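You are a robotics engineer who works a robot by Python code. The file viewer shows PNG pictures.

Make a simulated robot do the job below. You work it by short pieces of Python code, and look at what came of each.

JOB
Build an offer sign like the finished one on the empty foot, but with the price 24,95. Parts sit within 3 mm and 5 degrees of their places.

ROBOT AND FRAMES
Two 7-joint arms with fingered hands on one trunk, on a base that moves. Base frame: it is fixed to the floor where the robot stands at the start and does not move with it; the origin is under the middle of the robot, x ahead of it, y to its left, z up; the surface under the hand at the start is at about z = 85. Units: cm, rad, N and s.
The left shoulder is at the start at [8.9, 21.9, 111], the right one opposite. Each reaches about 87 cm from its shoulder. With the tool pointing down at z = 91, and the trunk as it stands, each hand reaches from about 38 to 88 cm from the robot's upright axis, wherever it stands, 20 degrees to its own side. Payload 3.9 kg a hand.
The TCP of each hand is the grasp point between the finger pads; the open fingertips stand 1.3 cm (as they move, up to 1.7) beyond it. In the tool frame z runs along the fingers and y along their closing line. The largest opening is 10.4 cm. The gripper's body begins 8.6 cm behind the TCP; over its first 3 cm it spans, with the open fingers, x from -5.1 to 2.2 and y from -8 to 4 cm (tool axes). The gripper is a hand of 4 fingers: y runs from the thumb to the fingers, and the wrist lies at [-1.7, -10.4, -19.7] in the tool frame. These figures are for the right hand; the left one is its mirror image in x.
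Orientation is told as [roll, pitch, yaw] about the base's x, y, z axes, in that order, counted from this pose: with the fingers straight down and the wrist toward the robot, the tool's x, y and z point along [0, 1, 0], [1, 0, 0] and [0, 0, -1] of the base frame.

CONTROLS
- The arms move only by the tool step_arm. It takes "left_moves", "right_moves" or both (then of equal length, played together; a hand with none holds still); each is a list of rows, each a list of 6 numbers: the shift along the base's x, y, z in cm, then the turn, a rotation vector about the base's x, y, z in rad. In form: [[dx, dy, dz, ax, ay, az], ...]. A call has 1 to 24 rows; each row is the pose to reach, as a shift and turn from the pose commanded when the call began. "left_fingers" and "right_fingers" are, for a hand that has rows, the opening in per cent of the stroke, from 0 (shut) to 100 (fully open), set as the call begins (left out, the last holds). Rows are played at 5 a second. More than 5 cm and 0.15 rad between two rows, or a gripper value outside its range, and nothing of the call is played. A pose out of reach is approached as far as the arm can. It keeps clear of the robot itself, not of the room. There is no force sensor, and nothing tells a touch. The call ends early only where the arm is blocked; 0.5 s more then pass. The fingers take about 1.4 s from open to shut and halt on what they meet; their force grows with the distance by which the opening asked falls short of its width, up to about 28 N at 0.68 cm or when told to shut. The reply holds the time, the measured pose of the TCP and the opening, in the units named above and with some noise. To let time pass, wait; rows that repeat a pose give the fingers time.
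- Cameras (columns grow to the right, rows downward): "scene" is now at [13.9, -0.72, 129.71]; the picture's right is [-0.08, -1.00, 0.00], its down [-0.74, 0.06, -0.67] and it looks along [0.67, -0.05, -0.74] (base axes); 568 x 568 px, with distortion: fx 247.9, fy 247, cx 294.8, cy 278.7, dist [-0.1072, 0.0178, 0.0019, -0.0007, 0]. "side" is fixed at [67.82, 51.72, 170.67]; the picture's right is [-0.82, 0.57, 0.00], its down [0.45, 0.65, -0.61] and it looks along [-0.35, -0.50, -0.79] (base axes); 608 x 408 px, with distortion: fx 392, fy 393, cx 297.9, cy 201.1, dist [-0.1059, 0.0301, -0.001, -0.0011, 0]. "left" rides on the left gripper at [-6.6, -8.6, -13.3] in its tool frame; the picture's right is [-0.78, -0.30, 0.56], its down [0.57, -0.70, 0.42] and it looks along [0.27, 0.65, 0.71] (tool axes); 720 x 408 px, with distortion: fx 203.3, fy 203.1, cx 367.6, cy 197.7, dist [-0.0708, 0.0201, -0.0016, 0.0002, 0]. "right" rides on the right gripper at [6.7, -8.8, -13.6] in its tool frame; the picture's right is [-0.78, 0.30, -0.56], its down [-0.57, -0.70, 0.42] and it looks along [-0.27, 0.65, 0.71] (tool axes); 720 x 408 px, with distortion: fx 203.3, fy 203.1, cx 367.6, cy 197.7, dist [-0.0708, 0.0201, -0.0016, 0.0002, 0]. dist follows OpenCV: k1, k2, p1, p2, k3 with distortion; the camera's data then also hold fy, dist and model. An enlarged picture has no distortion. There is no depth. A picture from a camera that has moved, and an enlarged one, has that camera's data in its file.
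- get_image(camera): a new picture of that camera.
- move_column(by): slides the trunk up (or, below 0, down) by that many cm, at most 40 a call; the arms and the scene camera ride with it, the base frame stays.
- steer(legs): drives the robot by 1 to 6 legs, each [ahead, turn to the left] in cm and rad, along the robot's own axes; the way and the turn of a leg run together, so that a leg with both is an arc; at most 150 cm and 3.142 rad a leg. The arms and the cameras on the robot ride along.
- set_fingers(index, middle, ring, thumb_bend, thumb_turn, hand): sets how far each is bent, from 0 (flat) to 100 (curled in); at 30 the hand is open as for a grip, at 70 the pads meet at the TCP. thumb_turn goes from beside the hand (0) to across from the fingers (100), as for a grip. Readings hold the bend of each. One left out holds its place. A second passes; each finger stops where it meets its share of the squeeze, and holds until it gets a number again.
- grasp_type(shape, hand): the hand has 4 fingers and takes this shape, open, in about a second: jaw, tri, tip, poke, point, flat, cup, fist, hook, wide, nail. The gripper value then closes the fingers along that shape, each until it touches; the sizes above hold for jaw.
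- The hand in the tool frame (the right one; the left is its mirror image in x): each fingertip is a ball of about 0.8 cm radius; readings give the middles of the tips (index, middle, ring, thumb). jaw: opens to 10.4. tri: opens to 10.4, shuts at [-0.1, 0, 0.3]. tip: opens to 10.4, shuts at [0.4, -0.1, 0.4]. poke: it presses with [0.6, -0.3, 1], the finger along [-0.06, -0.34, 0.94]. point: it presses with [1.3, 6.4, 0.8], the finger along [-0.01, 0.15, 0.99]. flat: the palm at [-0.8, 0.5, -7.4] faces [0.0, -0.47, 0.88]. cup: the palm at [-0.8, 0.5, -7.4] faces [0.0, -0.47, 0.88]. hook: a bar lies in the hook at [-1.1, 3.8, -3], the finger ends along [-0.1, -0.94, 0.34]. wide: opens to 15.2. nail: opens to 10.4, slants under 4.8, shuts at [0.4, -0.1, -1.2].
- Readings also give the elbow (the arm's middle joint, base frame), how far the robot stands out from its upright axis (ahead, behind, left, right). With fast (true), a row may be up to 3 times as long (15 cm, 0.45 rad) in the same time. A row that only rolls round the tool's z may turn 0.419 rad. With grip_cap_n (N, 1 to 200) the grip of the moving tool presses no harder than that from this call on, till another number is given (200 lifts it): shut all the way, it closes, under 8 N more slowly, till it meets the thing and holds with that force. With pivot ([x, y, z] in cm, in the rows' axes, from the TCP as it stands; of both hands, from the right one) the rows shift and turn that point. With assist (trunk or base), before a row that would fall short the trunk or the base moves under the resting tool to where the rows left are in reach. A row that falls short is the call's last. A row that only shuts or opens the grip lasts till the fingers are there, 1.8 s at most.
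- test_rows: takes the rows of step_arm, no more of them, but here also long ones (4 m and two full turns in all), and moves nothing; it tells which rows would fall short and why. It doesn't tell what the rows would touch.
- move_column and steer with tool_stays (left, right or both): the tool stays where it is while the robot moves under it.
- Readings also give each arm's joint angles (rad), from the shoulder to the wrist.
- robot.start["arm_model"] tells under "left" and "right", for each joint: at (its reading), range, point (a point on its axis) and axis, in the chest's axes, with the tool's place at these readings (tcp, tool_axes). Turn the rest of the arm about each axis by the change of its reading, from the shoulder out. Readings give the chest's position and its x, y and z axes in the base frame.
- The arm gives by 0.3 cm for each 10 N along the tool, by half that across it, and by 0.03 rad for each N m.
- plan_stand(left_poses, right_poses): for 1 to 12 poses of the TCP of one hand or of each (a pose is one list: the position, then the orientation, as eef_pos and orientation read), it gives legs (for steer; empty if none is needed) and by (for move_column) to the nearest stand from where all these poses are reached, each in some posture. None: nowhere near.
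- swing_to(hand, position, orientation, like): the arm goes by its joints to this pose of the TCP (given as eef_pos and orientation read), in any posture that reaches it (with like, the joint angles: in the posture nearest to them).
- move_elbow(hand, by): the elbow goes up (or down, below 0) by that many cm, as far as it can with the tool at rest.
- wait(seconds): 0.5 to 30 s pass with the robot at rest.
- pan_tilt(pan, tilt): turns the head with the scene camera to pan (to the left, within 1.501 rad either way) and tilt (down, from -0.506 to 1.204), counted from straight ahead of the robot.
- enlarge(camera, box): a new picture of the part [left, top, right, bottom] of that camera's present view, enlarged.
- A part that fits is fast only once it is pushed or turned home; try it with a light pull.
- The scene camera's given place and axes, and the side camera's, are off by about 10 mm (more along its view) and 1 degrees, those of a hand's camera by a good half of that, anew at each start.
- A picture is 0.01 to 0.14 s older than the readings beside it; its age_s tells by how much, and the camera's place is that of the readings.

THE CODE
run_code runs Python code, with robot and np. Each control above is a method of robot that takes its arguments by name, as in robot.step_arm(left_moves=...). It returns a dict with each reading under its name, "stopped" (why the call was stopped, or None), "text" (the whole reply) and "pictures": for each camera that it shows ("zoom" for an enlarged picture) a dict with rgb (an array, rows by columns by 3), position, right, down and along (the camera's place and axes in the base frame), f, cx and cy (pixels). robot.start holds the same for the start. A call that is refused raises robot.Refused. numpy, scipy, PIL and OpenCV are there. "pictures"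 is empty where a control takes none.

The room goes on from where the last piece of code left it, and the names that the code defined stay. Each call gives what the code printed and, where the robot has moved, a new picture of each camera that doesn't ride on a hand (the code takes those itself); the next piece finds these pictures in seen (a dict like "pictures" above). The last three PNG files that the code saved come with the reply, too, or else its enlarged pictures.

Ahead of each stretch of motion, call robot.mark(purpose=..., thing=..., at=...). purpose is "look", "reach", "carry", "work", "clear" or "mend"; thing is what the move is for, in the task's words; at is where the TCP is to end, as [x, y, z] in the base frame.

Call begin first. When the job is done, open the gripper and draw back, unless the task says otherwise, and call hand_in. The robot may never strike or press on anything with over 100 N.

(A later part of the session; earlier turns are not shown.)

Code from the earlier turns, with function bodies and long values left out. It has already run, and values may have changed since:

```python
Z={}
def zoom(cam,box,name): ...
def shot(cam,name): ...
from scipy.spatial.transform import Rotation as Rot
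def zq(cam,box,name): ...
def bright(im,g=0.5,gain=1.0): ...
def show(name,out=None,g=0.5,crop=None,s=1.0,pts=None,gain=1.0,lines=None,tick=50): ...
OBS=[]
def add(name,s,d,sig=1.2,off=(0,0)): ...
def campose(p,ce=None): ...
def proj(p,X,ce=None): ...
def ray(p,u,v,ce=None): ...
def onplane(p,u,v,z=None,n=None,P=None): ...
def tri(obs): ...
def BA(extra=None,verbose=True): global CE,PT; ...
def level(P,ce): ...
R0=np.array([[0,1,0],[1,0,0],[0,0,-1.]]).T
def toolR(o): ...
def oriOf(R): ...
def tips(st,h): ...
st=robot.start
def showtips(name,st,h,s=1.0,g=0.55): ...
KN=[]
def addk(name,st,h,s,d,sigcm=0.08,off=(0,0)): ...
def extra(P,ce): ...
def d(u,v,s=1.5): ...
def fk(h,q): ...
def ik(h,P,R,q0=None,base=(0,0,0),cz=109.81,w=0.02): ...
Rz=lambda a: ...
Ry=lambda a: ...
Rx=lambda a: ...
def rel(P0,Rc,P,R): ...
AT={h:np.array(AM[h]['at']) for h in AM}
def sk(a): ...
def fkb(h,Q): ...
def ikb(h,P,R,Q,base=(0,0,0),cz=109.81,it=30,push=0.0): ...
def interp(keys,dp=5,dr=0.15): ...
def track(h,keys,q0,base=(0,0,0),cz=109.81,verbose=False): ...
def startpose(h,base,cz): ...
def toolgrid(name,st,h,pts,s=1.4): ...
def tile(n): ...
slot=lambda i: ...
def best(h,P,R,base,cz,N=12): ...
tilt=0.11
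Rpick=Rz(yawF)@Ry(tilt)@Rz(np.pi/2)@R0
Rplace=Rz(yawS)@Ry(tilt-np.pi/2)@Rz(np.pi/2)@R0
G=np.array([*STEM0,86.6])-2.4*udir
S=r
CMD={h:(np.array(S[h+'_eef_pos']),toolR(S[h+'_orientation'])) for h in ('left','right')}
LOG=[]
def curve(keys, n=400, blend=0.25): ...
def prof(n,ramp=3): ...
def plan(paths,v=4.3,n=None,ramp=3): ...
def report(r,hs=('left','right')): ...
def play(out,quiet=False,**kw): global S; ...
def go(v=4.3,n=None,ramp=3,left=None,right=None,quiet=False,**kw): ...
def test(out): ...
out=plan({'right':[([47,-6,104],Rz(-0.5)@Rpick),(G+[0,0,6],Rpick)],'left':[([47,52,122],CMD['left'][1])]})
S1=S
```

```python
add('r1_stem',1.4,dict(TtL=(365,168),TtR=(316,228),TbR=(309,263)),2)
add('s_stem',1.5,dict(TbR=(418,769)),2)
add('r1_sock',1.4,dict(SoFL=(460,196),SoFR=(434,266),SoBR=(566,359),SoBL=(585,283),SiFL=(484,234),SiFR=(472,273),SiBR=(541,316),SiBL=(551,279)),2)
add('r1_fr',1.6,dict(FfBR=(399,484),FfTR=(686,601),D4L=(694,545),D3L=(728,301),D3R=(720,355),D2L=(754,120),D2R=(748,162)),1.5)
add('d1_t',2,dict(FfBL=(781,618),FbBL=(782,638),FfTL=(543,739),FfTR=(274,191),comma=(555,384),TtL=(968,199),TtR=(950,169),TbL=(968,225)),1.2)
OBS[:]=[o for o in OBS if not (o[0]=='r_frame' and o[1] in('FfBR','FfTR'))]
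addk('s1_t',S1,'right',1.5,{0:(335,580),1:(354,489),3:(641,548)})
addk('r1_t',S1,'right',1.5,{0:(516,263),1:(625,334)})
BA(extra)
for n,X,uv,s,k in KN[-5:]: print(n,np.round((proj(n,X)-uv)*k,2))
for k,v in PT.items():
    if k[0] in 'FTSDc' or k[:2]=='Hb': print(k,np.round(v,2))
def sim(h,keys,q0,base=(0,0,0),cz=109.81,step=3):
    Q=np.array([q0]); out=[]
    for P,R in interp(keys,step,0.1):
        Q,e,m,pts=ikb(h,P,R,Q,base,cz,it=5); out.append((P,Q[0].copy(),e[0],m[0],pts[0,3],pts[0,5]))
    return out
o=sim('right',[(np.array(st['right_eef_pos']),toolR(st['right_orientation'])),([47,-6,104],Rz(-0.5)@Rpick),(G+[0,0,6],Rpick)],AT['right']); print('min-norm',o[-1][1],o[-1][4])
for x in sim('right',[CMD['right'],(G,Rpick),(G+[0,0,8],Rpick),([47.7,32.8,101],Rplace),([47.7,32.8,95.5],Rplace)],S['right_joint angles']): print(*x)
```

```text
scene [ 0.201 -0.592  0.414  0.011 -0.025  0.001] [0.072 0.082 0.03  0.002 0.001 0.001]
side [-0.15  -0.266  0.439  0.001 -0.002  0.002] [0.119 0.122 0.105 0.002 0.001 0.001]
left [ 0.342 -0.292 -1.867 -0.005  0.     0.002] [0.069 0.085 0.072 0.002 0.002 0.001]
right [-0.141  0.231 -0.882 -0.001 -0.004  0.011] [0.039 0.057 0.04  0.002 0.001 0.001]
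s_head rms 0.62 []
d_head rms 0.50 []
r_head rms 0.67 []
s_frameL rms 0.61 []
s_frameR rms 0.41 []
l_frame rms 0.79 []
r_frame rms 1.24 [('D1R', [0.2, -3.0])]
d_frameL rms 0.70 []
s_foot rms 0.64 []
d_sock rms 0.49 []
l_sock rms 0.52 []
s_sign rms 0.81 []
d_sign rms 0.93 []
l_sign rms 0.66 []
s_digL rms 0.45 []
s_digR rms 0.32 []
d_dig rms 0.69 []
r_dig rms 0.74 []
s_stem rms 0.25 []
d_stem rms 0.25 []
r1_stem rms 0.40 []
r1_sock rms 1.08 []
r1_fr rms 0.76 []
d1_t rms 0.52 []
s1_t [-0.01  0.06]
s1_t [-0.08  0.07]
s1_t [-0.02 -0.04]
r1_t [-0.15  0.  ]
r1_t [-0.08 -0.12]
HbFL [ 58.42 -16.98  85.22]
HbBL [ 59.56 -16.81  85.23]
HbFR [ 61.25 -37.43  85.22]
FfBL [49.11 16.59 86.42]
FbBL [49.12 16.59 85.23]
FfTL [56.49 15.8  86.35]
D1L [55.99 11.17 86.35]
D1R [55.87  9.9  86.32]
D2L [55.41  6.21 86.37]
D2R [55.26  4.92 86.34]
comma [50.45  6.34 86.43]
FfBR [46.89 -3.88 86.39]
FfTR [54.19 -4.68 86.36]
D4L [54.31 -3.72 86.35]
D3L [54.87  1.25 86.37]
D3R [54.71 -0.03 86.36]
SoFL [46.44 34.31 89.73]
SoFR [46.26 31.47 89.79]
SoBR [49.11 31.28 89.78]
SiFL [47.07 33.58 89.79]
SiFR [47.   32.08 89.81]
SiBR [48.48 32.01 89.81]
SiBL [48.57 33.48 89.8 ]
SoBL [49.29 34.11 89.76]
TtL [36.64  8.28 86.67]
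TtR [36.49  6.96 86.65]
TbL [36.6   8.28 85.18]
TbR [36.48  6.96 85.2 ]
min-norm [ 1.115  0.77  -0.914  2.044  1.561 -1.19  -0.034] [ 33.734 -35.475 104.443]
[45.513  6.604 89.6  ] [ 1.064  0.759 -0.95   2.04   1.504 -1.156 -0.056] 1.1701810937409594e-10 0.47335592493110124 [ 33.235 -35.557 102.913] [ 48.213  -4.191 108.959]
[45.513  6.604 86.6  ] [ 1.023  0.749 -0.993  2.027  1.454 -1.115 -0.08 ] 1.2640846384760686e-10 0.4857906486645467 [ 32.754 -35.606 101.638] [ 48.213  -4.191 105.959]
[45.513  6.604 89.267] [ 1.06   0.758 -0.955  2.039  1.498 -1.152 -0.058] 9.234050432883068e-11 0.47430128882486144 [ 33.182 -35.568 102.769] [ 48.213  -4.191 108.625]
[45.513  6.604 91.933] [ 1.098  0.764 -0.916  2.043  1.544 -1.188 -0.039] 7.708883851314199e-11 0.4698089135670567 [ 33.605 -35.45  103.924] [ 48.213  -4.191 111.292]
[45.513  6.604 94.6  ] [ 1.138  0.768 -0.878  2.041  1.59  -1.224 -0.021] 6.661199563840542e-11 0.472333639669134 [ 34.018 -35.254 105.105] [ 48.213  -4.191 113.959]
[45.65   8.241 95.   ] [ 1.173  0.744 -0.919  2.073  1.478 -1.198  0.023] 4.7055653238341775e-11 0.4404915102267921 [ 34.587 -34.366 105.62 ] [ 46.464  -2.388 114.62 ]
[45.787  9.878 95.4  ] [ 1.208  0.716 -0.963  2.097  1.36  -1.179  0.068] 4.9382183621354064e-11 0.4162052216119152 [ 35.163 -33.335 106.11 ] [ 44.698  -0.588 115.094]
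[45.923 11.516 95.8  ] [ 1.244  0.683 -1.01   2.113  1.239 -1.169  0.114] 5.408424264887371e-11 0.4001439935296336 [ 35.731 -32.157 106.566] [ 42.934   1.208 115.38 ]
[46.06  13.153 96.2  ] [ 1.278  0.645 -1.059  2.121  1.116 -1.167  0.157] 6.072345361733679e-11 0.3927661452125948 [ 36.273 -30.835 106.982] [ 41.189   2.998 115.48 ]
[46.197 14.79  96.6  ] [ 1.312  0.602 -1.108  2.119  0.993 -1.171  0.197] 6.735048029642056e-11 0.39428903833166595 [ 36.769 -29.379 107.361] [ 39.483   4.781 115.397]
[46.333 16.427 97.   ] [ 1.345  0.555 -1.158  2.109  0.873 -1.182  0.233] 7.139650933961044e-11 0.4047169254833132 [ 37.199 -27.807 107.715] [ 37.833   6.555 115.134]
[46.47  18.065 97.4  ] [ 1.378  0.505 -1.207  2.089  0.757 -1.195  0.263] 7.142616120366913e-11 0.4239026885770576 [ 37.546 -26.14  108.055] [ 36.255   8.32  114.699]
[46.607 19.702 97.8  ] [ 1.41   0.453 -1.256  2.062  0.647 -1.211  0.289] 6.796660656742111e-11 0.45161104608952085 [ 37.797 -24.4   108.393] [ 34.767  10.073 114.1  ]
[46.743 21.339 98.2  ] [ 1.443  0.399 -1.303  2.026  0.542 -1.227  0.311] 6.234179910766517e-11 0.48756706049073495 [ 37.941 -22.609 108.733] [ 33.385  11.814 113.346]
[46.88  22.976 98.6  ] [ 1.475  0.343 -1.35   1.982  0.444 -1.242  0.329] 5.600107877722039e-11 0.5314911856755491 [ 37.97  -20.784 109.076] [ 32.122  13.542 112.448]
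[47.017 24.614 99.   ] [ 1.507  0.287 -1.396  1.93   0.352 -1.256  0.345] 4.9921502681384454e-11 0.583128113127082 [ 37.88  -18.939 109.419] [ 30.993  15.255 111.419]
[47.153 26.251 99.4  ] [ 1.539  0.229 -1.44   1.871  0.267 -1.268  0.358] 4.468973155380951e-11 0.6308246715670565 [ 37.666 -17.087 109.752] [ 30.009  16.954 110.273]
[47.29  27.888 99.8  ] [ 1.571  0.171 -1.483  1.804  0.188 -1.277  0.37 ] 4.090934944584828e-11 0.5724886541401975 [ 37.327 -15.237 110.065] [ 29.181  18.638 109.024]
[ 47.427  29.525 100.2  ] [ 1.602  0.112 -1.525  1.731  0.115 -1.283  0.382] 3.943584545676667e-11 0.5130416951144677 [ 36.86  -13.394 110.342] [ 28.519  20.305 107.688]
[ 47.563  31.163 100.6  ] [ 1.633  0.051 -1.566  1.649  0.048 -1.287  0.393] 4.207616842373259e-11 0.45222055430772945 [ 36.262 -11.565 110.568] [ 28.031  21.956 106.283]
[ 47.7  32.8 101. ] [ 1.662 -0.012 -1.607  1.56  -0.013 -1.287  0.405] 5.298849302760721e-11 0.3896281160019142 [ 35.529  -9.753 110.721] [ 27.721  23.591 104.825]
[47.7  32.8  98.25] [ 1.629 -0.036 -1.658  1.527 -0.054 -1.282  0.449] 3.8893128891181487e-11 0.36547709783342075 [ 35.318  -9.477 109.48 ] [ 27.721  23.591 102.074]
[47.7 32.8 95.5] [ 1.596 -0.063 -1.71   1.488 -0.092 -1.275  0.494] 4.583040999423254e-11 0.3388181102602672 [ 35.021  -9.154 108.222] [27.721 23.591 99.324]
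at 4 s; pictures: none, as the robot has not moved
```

```python
def meas(h,s=None):
    s=s or S; return np.array(s[h+'_eef_pos']),toolR(s[h+'_orientation'])
def comp(h,P,R):
    Pm,Rm=meas(h); return np.array(P)-(Pm-CMD[h][0]), R@Rm.T@CMD[h][1]
yawF=-0.109; udir=np.array([np.cos(yawF),np.sin(yawF),0]); STEM0=np.array([48.0,6.355])
Rpick=Rz(yawF)@Ry(tilt)@Rz(np.pi/2)@R0
G=np.array([*STEM0,86.47])-2.5*udir+[0,0.04,0]
go(right=[comp('right',G,Rpick)],v=2.0)
print(G); print(tips(S,'right'))
zq('scene',[222,272,282,332],'s2_t'); showtips('s2_t',S,'right',s=1.5)
zq('right',[300,170,420,280],'r2_t'); showtips('r2_t',S,'right',s=1.5)
```

```text
right pos [45.67  6.76 87.36] err [0.21 0.14 1.19] [ 0.    -0.007  0.003] gap 3.59 elbow [33.17, -35.63, 101.77] q [1.033, 0.742, -0.981, 2.023, 1.457, -1.129, -0.075]
   tips [[0.93, 2.3, 0.26], [-1.05, 2.48, 0.28], [-3.05, -0.67, -5.41], [0.15, -2.71, 0.3]]
t 6.1 stopped None chest [-0.24, -0.02, 109.91] [0.03, 0.07, -0.003]
[45.515  6.667 86.47 ]
[[44.967  9.148 87.197]
 [46.943  9.119 86.978]
 [49.159  5.711 92.434]
 [45.205  4.084 87.074]]
at 6 s; pictures: scene, side, s2_t.png, r2_t.png
```

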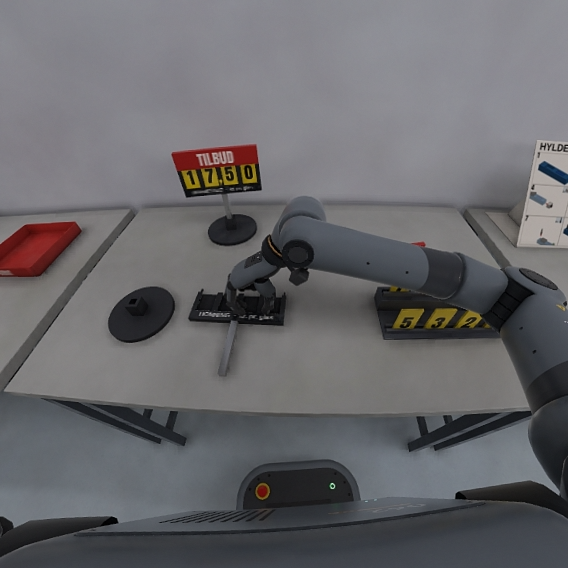

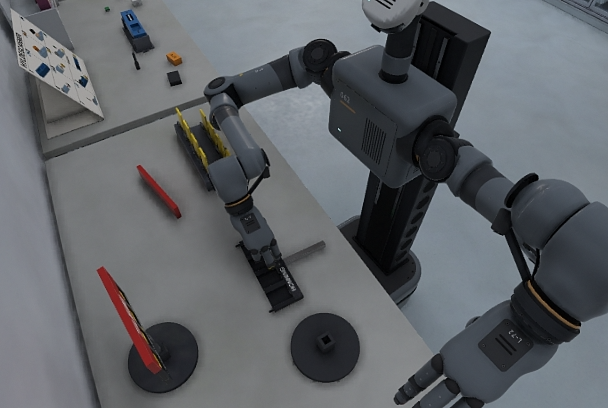

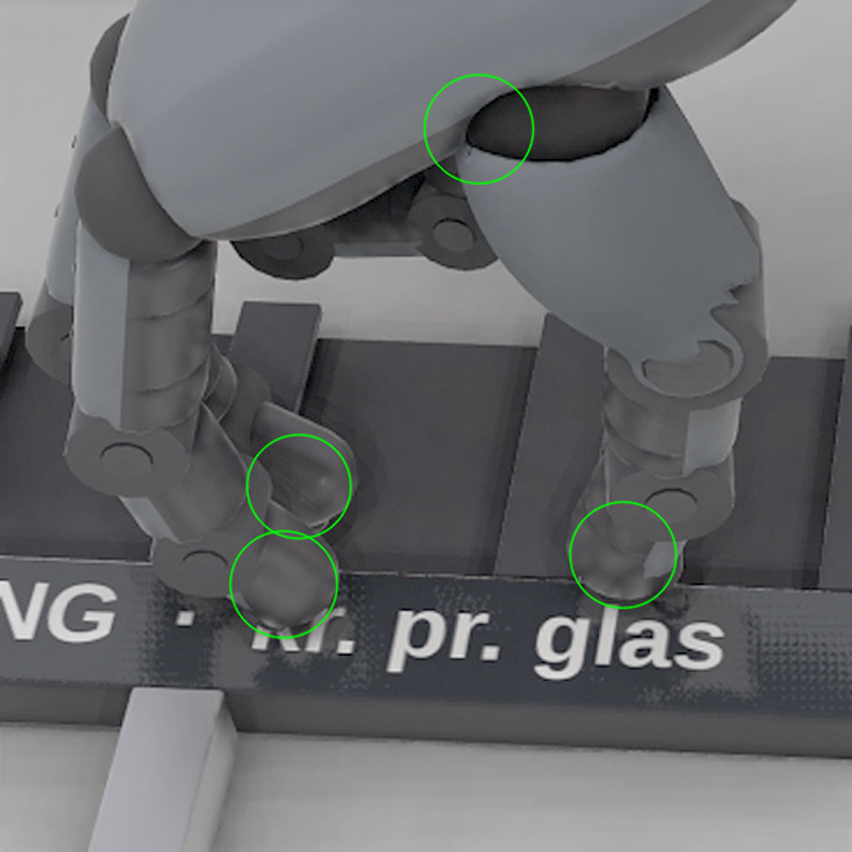

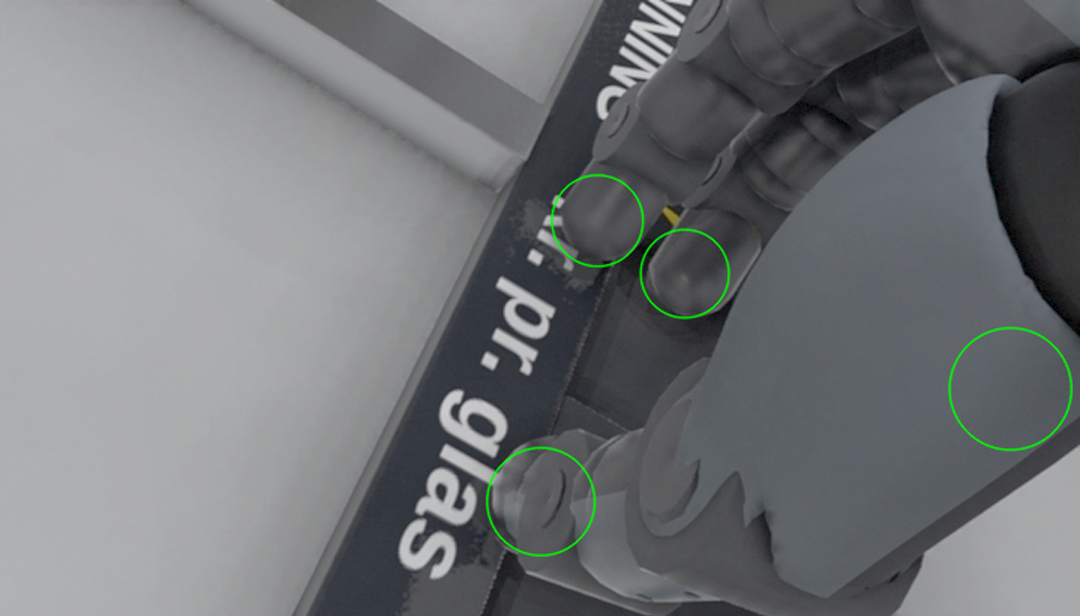

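```python
print(LOG[-1][:300])
zq('scene',[180,280,295,385],'s3'); show('s3',g=0.55,s=1.7)
zq('side',[225,228,340,320],'d3'); show('d3',g=0.55,s=1.9)
for n in ('s3','d3'): print(n,Z[n]['position'],Z[n]['along'])
```

```text
time_s: 6.1
left_eef_pos: [46.73, 51.96, 121.96]
left_orientation: [-0.001, -0.001, 0.001]
left_finger_gap: 10.35
left_shape: jaw
left_bend: [30.0, 30.0, 30.0, 30.0, 98.0]
left_fingertips: [[-1.18, 5.86, 0.26], [1.03, 5.99, 0.37], [3.42, 6.06, -0.05], [-0.05, -5.98, 0.11]]
left_joint angles: [0.501,
s3 [ 13.58  -0.75 129.87] [ 0.671 -0.052 -0.74 ]
d3 [ 67.82  51.72 170.67] [-0.352 -0.503 -0.789]
at 6 s; pictures: s3.png, d3.png
```

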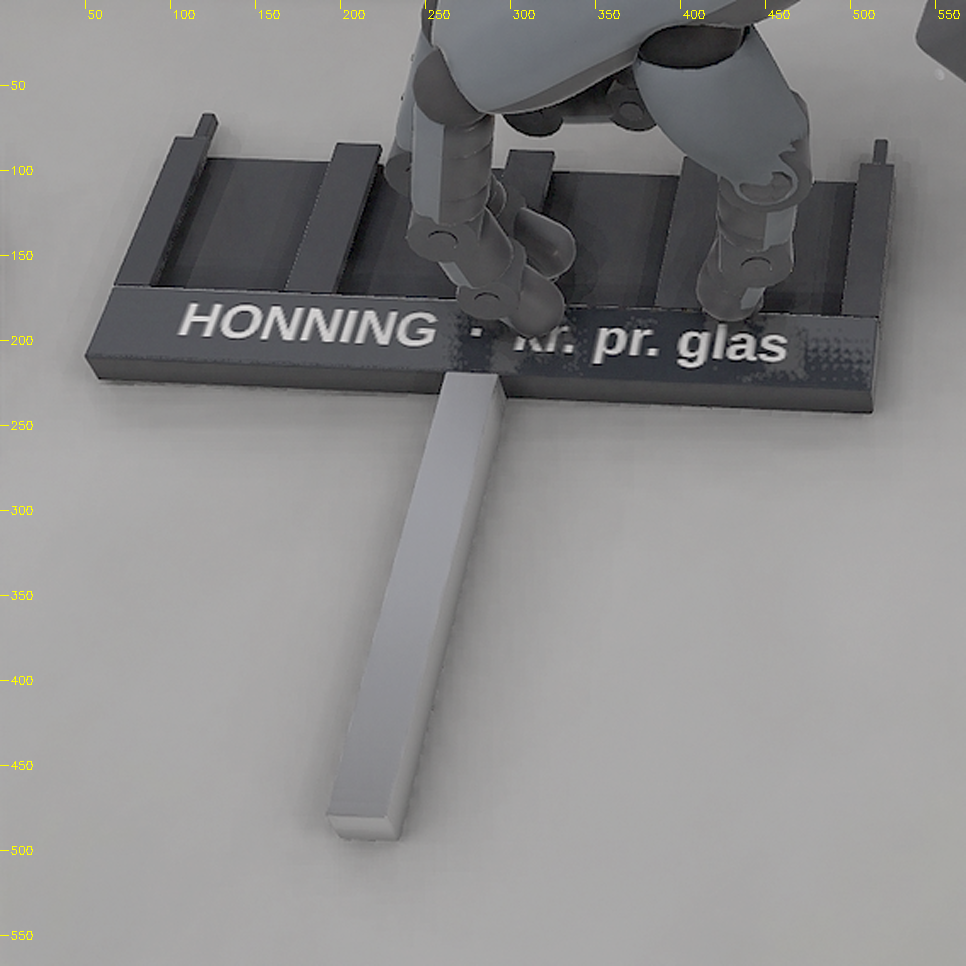

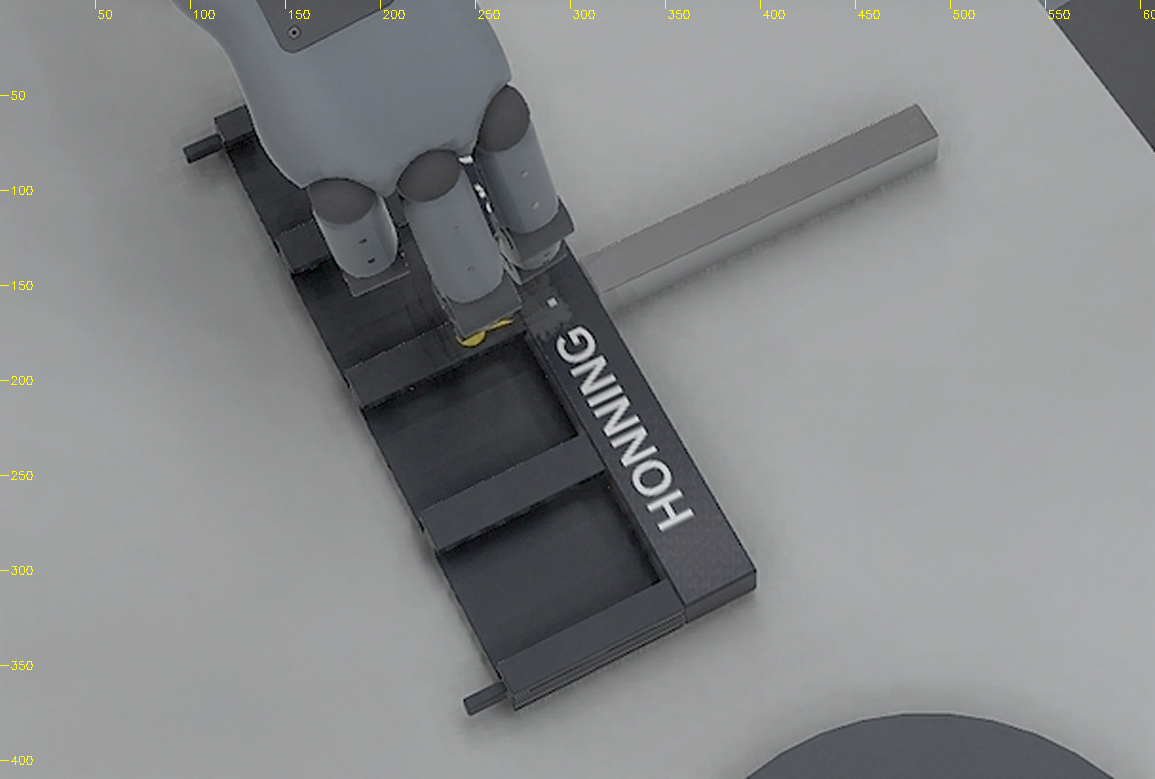

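```python
def rigid2(A,B):
    A=np.array(A)[:,:2];B=np.array(B)[:,:2]; a=A-A.mean(0);b=B-B.mean(0)
    th=np.arctan2((a[:,0]*b[:,1]-a[:,1]*b[:,0]).sum(),(a*b).sum()); R=Rz(th)[:2,:2]; t=B.mean(0)-R@A.mean(0)
    return th,t,np.abs(A@R.T+t-B).max()
res=[]
for n,s,dd in (('s3',1.7,dict(FfBL=(85,355),FfBR=(873,387),FfTL=(175,137),FfTR=(894,165),TtL=(327,815),TtR=(386,818),D1L=(337,143),D1R=(381,144))),('d3',1.9,dict(FfBL=(756,570),FfTL=(512,695),FfTR=(215,118),TtL=(938,135),TtR=(918,104),D1L=(438,549),D2L=(363,407)))):
    A=[PT[k] for k in dd]; B=[onplane(n,*d(*dd[k],s),z=PT[k][2]) for k in dd]
    th,t,e=rigid2(A,B); c=Rz(th)[:2,:2]@STEM0+t; print(n,th,c,e); res.append((th,c))
yawF2=yawF+np.mean([r[0] for r in res]); STEM2=np.mean([r[1] for r in res],0)
udir=np.array([np.cos(yawF2),np.sin(yawF2),0]); Rpick=Rz(yawF2)@Ry(tilt)@Rz(np.pi/2)@R0
G=np.array([*STEM2,86.47])-2.5*udir+[0,0.04,0]; print(G)
robot.mark(purpose='mend',thing='stem of the sign frame, which has shifted',at=[float(x) for x in G])
off=np.array([0.06,0.05,0.3])
go(right=[(CMD['right'][0]+[0,0,4.3],CMD['right'][1]),(G+[0,0,3.0]-off,Rpick)],v=2.0)
zq('scene',[190,272,270,385],'s4_t'); showtips('s4_t',S,'right',s=1.5)
zq('right',[240,150,440,290],'r4_t'); showtips('r4_t',S,'right',s=1.5)
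```

```text
s3 -0.009349312302633772 [43.792 10.693] 0.12723369728364986
d3 -0.01458391206331889 [43.792 10.68 ] 0.09928382637607669
[41.31  11.028 86.47 ]
right pos [41.07 10.95 89.33] err [-0.18 -0.03  0.16] [-0.007 -0.     0.004] gap 3.08 elbow [34.37, -33.16, 102.34] q [1.096, 0.674, -1.035, 2.117, 1.365, -1.131, 0.141]
   tips [[0.94, 2.53, 0.44], [-1.09, 2.43, 0.39], [-3.05, -0.67, -5.41], [0.02, -2.47, 0.34]]
t 8.1 stopped None chest [-0.0, 0.07, 109.83] [0.03, 0.07, -0.003]
at 8 s; pictures: scene, side, s4_t.png, r4_t.png
```

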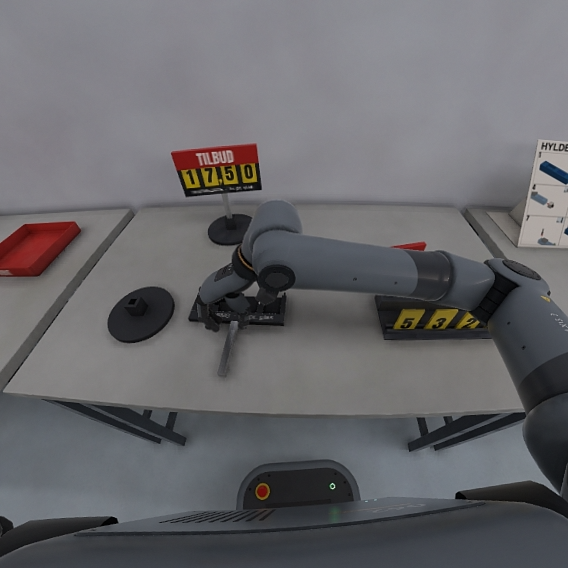

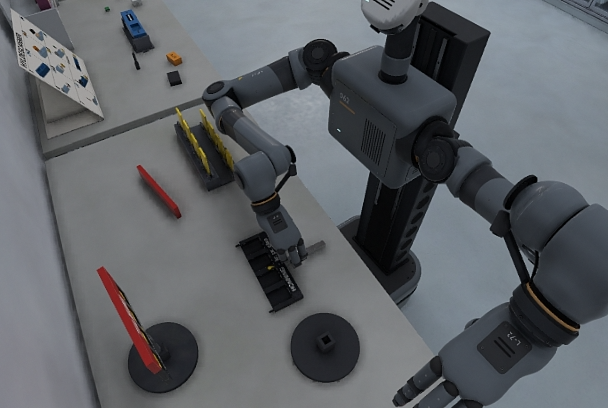

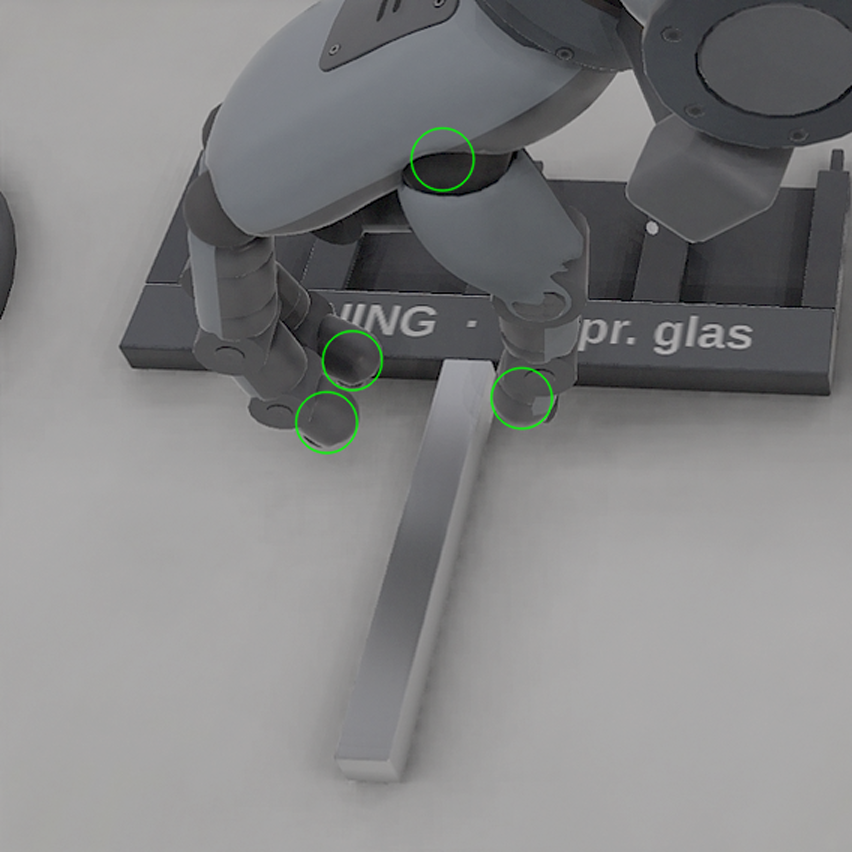

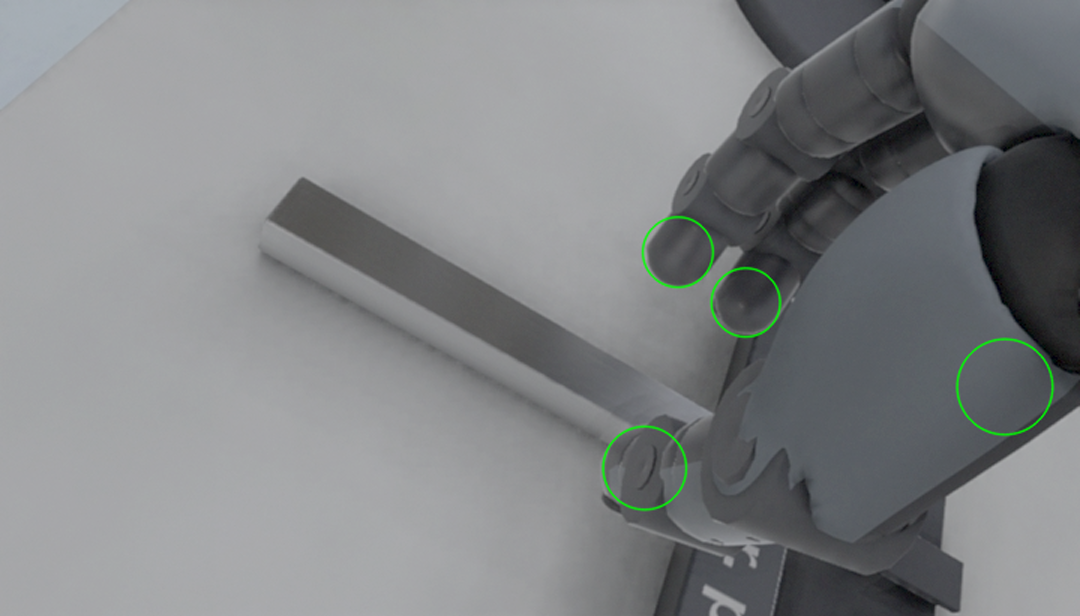

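```python
a=onplane('r4_t',*d(303,177),z=86.66); b=onplane('r4_t',*d(266,221),z=86.66); print((a+b)/2, np.r_[STEM2,0]-11.5*udir)
robot.mark(purpose='reach',thing='stem of the sign frame',at=[float(x) for x in G])
go(right=[comp('right',G,Rpick)],v=1.2)
print(G); print(tips(S,'right'))
zq('scene',[200,290,270,385],'s5_t'); showtips('s5_t',S,'right',s=1.5)
zq('right',[240,150,440,290],'r5_t'); showtips('r5_t',S,'right',s=1.5)
```

```text
[32.278 12.066 86.66 ] [32.376 12.074  0.   ]
right pos [41.54 11.11 86.44] err [0.05 0.05 0.13] [-0.002 -0.001  0.001] gap 3.09 elbow [33.62, -33.34, 100.95] q [1.051, 0.665, -1.075, 2.093, 1.309, -1.084, 0.117]
   tips [[0.94, 2.53, 0.44], [-1.09, 2.41, 0.29], [-3.05, -0.67, -5.41], [0.02, -2.47, 0.34]]
t 9.2 stopped None chest [-0.0, 0.06, 109.83] [0.03, 0.07, -0.003]
[41.31  11.028 86.47 ]
[[40.878 13.744 86.119]
 [42.881 13.374 86.044]
 [45.052  9.972 91.479]
 [41.178  8.668 86.092]]
at 9 s; pictures: scene, side, s5_t.png, r5_t.png
```

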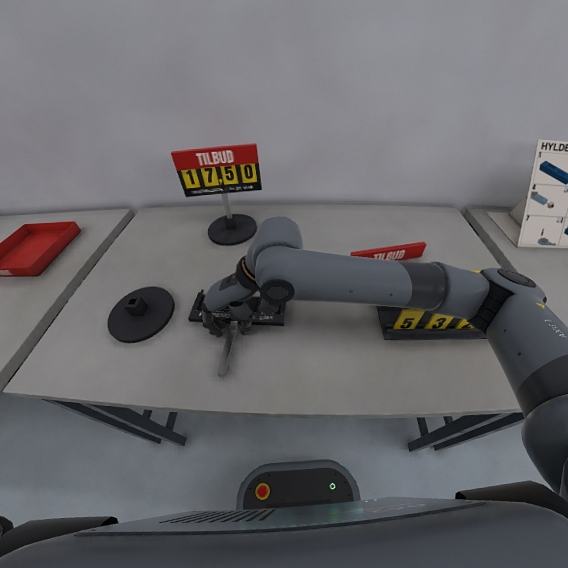

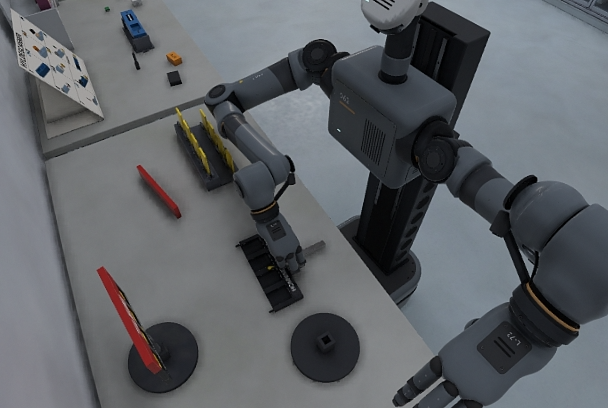

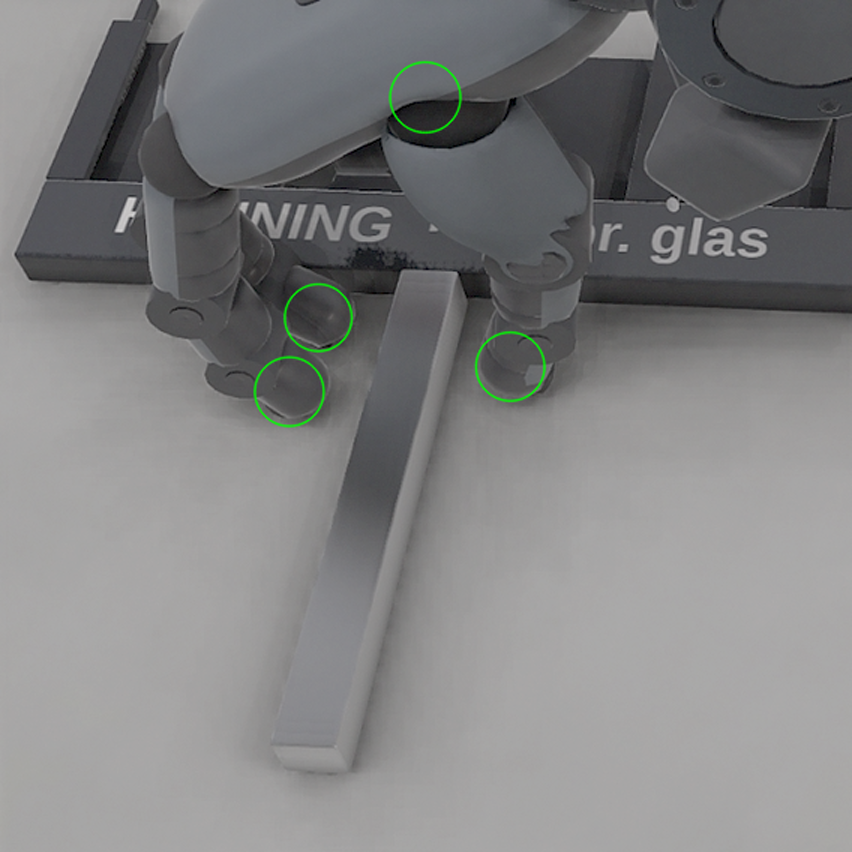

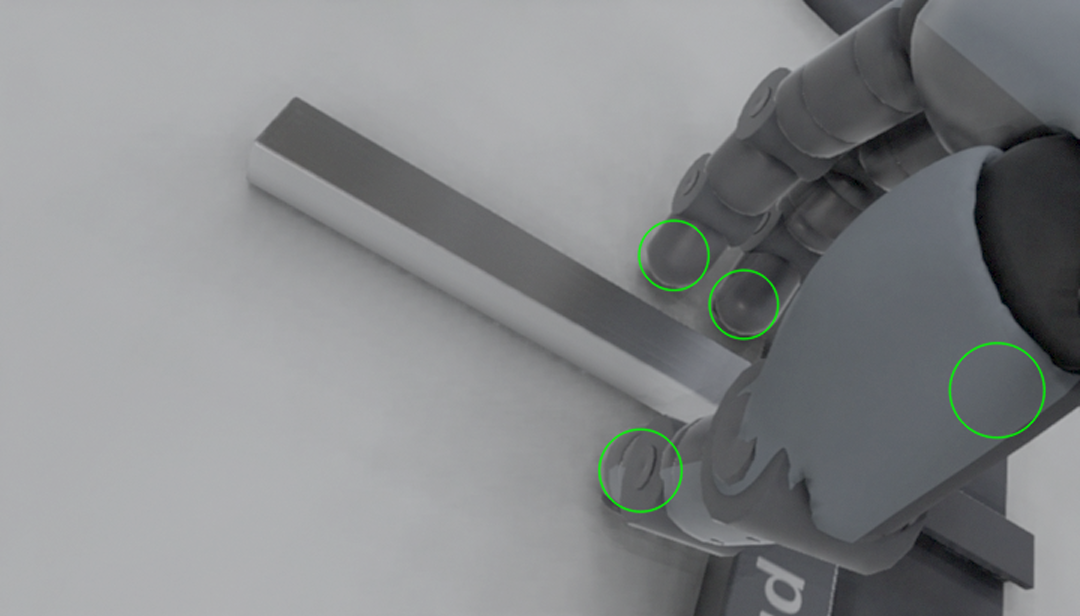

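```python
def grip(h,val,**kw):
    global S
    S=robot.step_arm(**{h+'_moves':[[0,0,0,0,0,0]],h+'_fingers':val},**kw); LOG.append(S['text']); report(S,[h]); return S
grip('right',0)
zq('scene',[200,290,270,385],'s6_t'); showtips('s6_t',S,'right',s=1.5)
zq('right',[240,150,440,290],'r6_t'); showtips('r6_t',S,'right',s=1.5)
```

```text
right pos [41.53 11.12 86.41] err [0.04 0.06 0.1 ] [-0.004 -0.003  0.001] gap 0.98 elbow [33.62, -33.34, 100.95] q [1.051, 0.665, -1.077, 2.093, 1.307, -1.084, 0.119]
   tips [[0.81, 1.0, 0.39], [-1.08, 1.16, 0.42], [-3.0, -0.66, -5.52], [-0.04, -1.47, 0.31]]
t 10.5 stopped None chest [-0.0, 0.07, 109.83] [0.03, 0.07, -0.003]
at 10 s; pictures: scene, side, s6_t.png, r6_t.png
```

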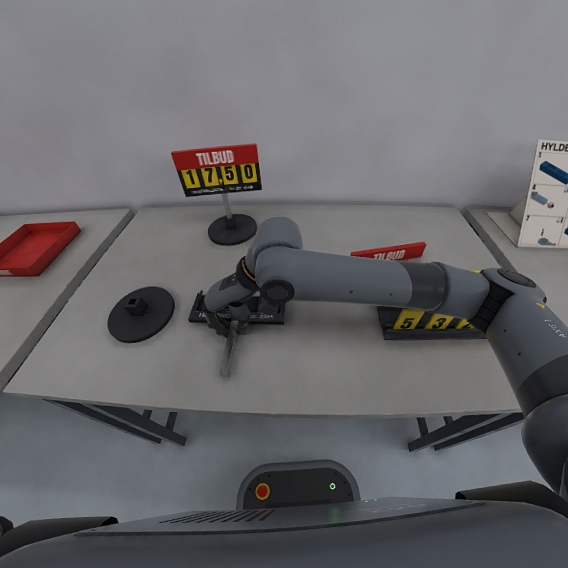

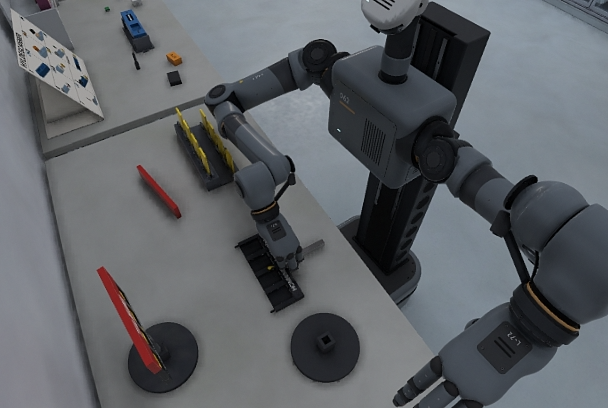

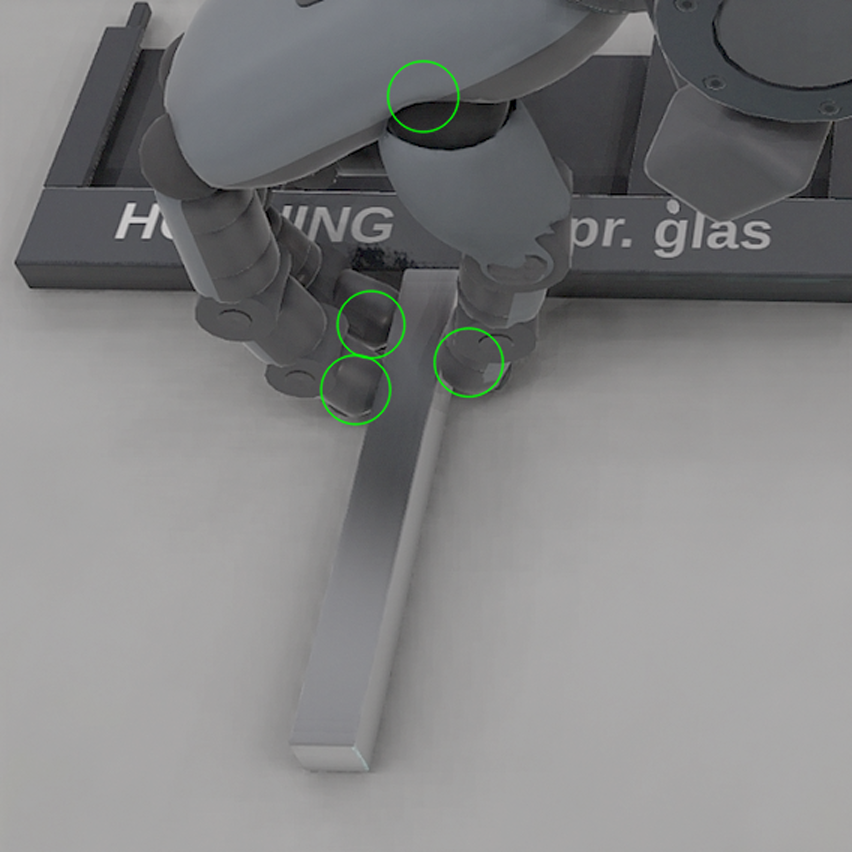

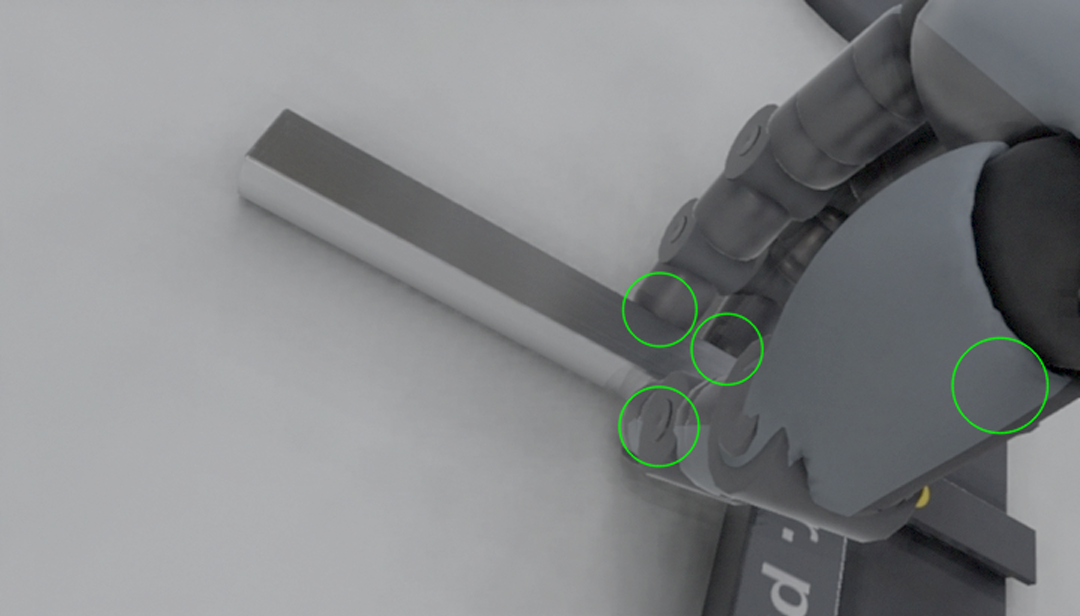

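```python
robot.mark(purpose='carry',thing='sign frame to the empty foot',at=[47.8,32.8,95.5])
go(right=[(CMD['right'][0]+[0.2,0.5,5.0],CMD['right'][1])],v=1.6)
S7=S
zq('scene',[170,255,300,385],'s7'); show('s7',g=0.55,s=1.7)
zq('side',[225,222,340,320],'d7'); show('d7',g=0.55,s=1.9)
zq('right',[240,150,440,290],'r7'); show('r7',g=0.55,s=1.5)
```

```text
right pos [41.75 11.53 91.25] err [ 0.06 -0.03 -0.06] [-0.004  0.001 -0.002] gap 0.64 elbow [34.88, -32.58, 102.88] q [1.126, 0.658, -1.0, 2.093, 1.396, -1.154, 0.15]
   tips [[0.82, 1.14, 0.42], [-1.08, 1.16, 0.42], [-3.01, -0.48, -6.46], [-0.07, -1.3, 0.26]]
t 12.2 stopped None chest [0.02, 0.07, 109.83] [0.03, 0.07, -0.003]
at 12 s; pictures: scene, side, s7.png, d7.png, r7.png
```

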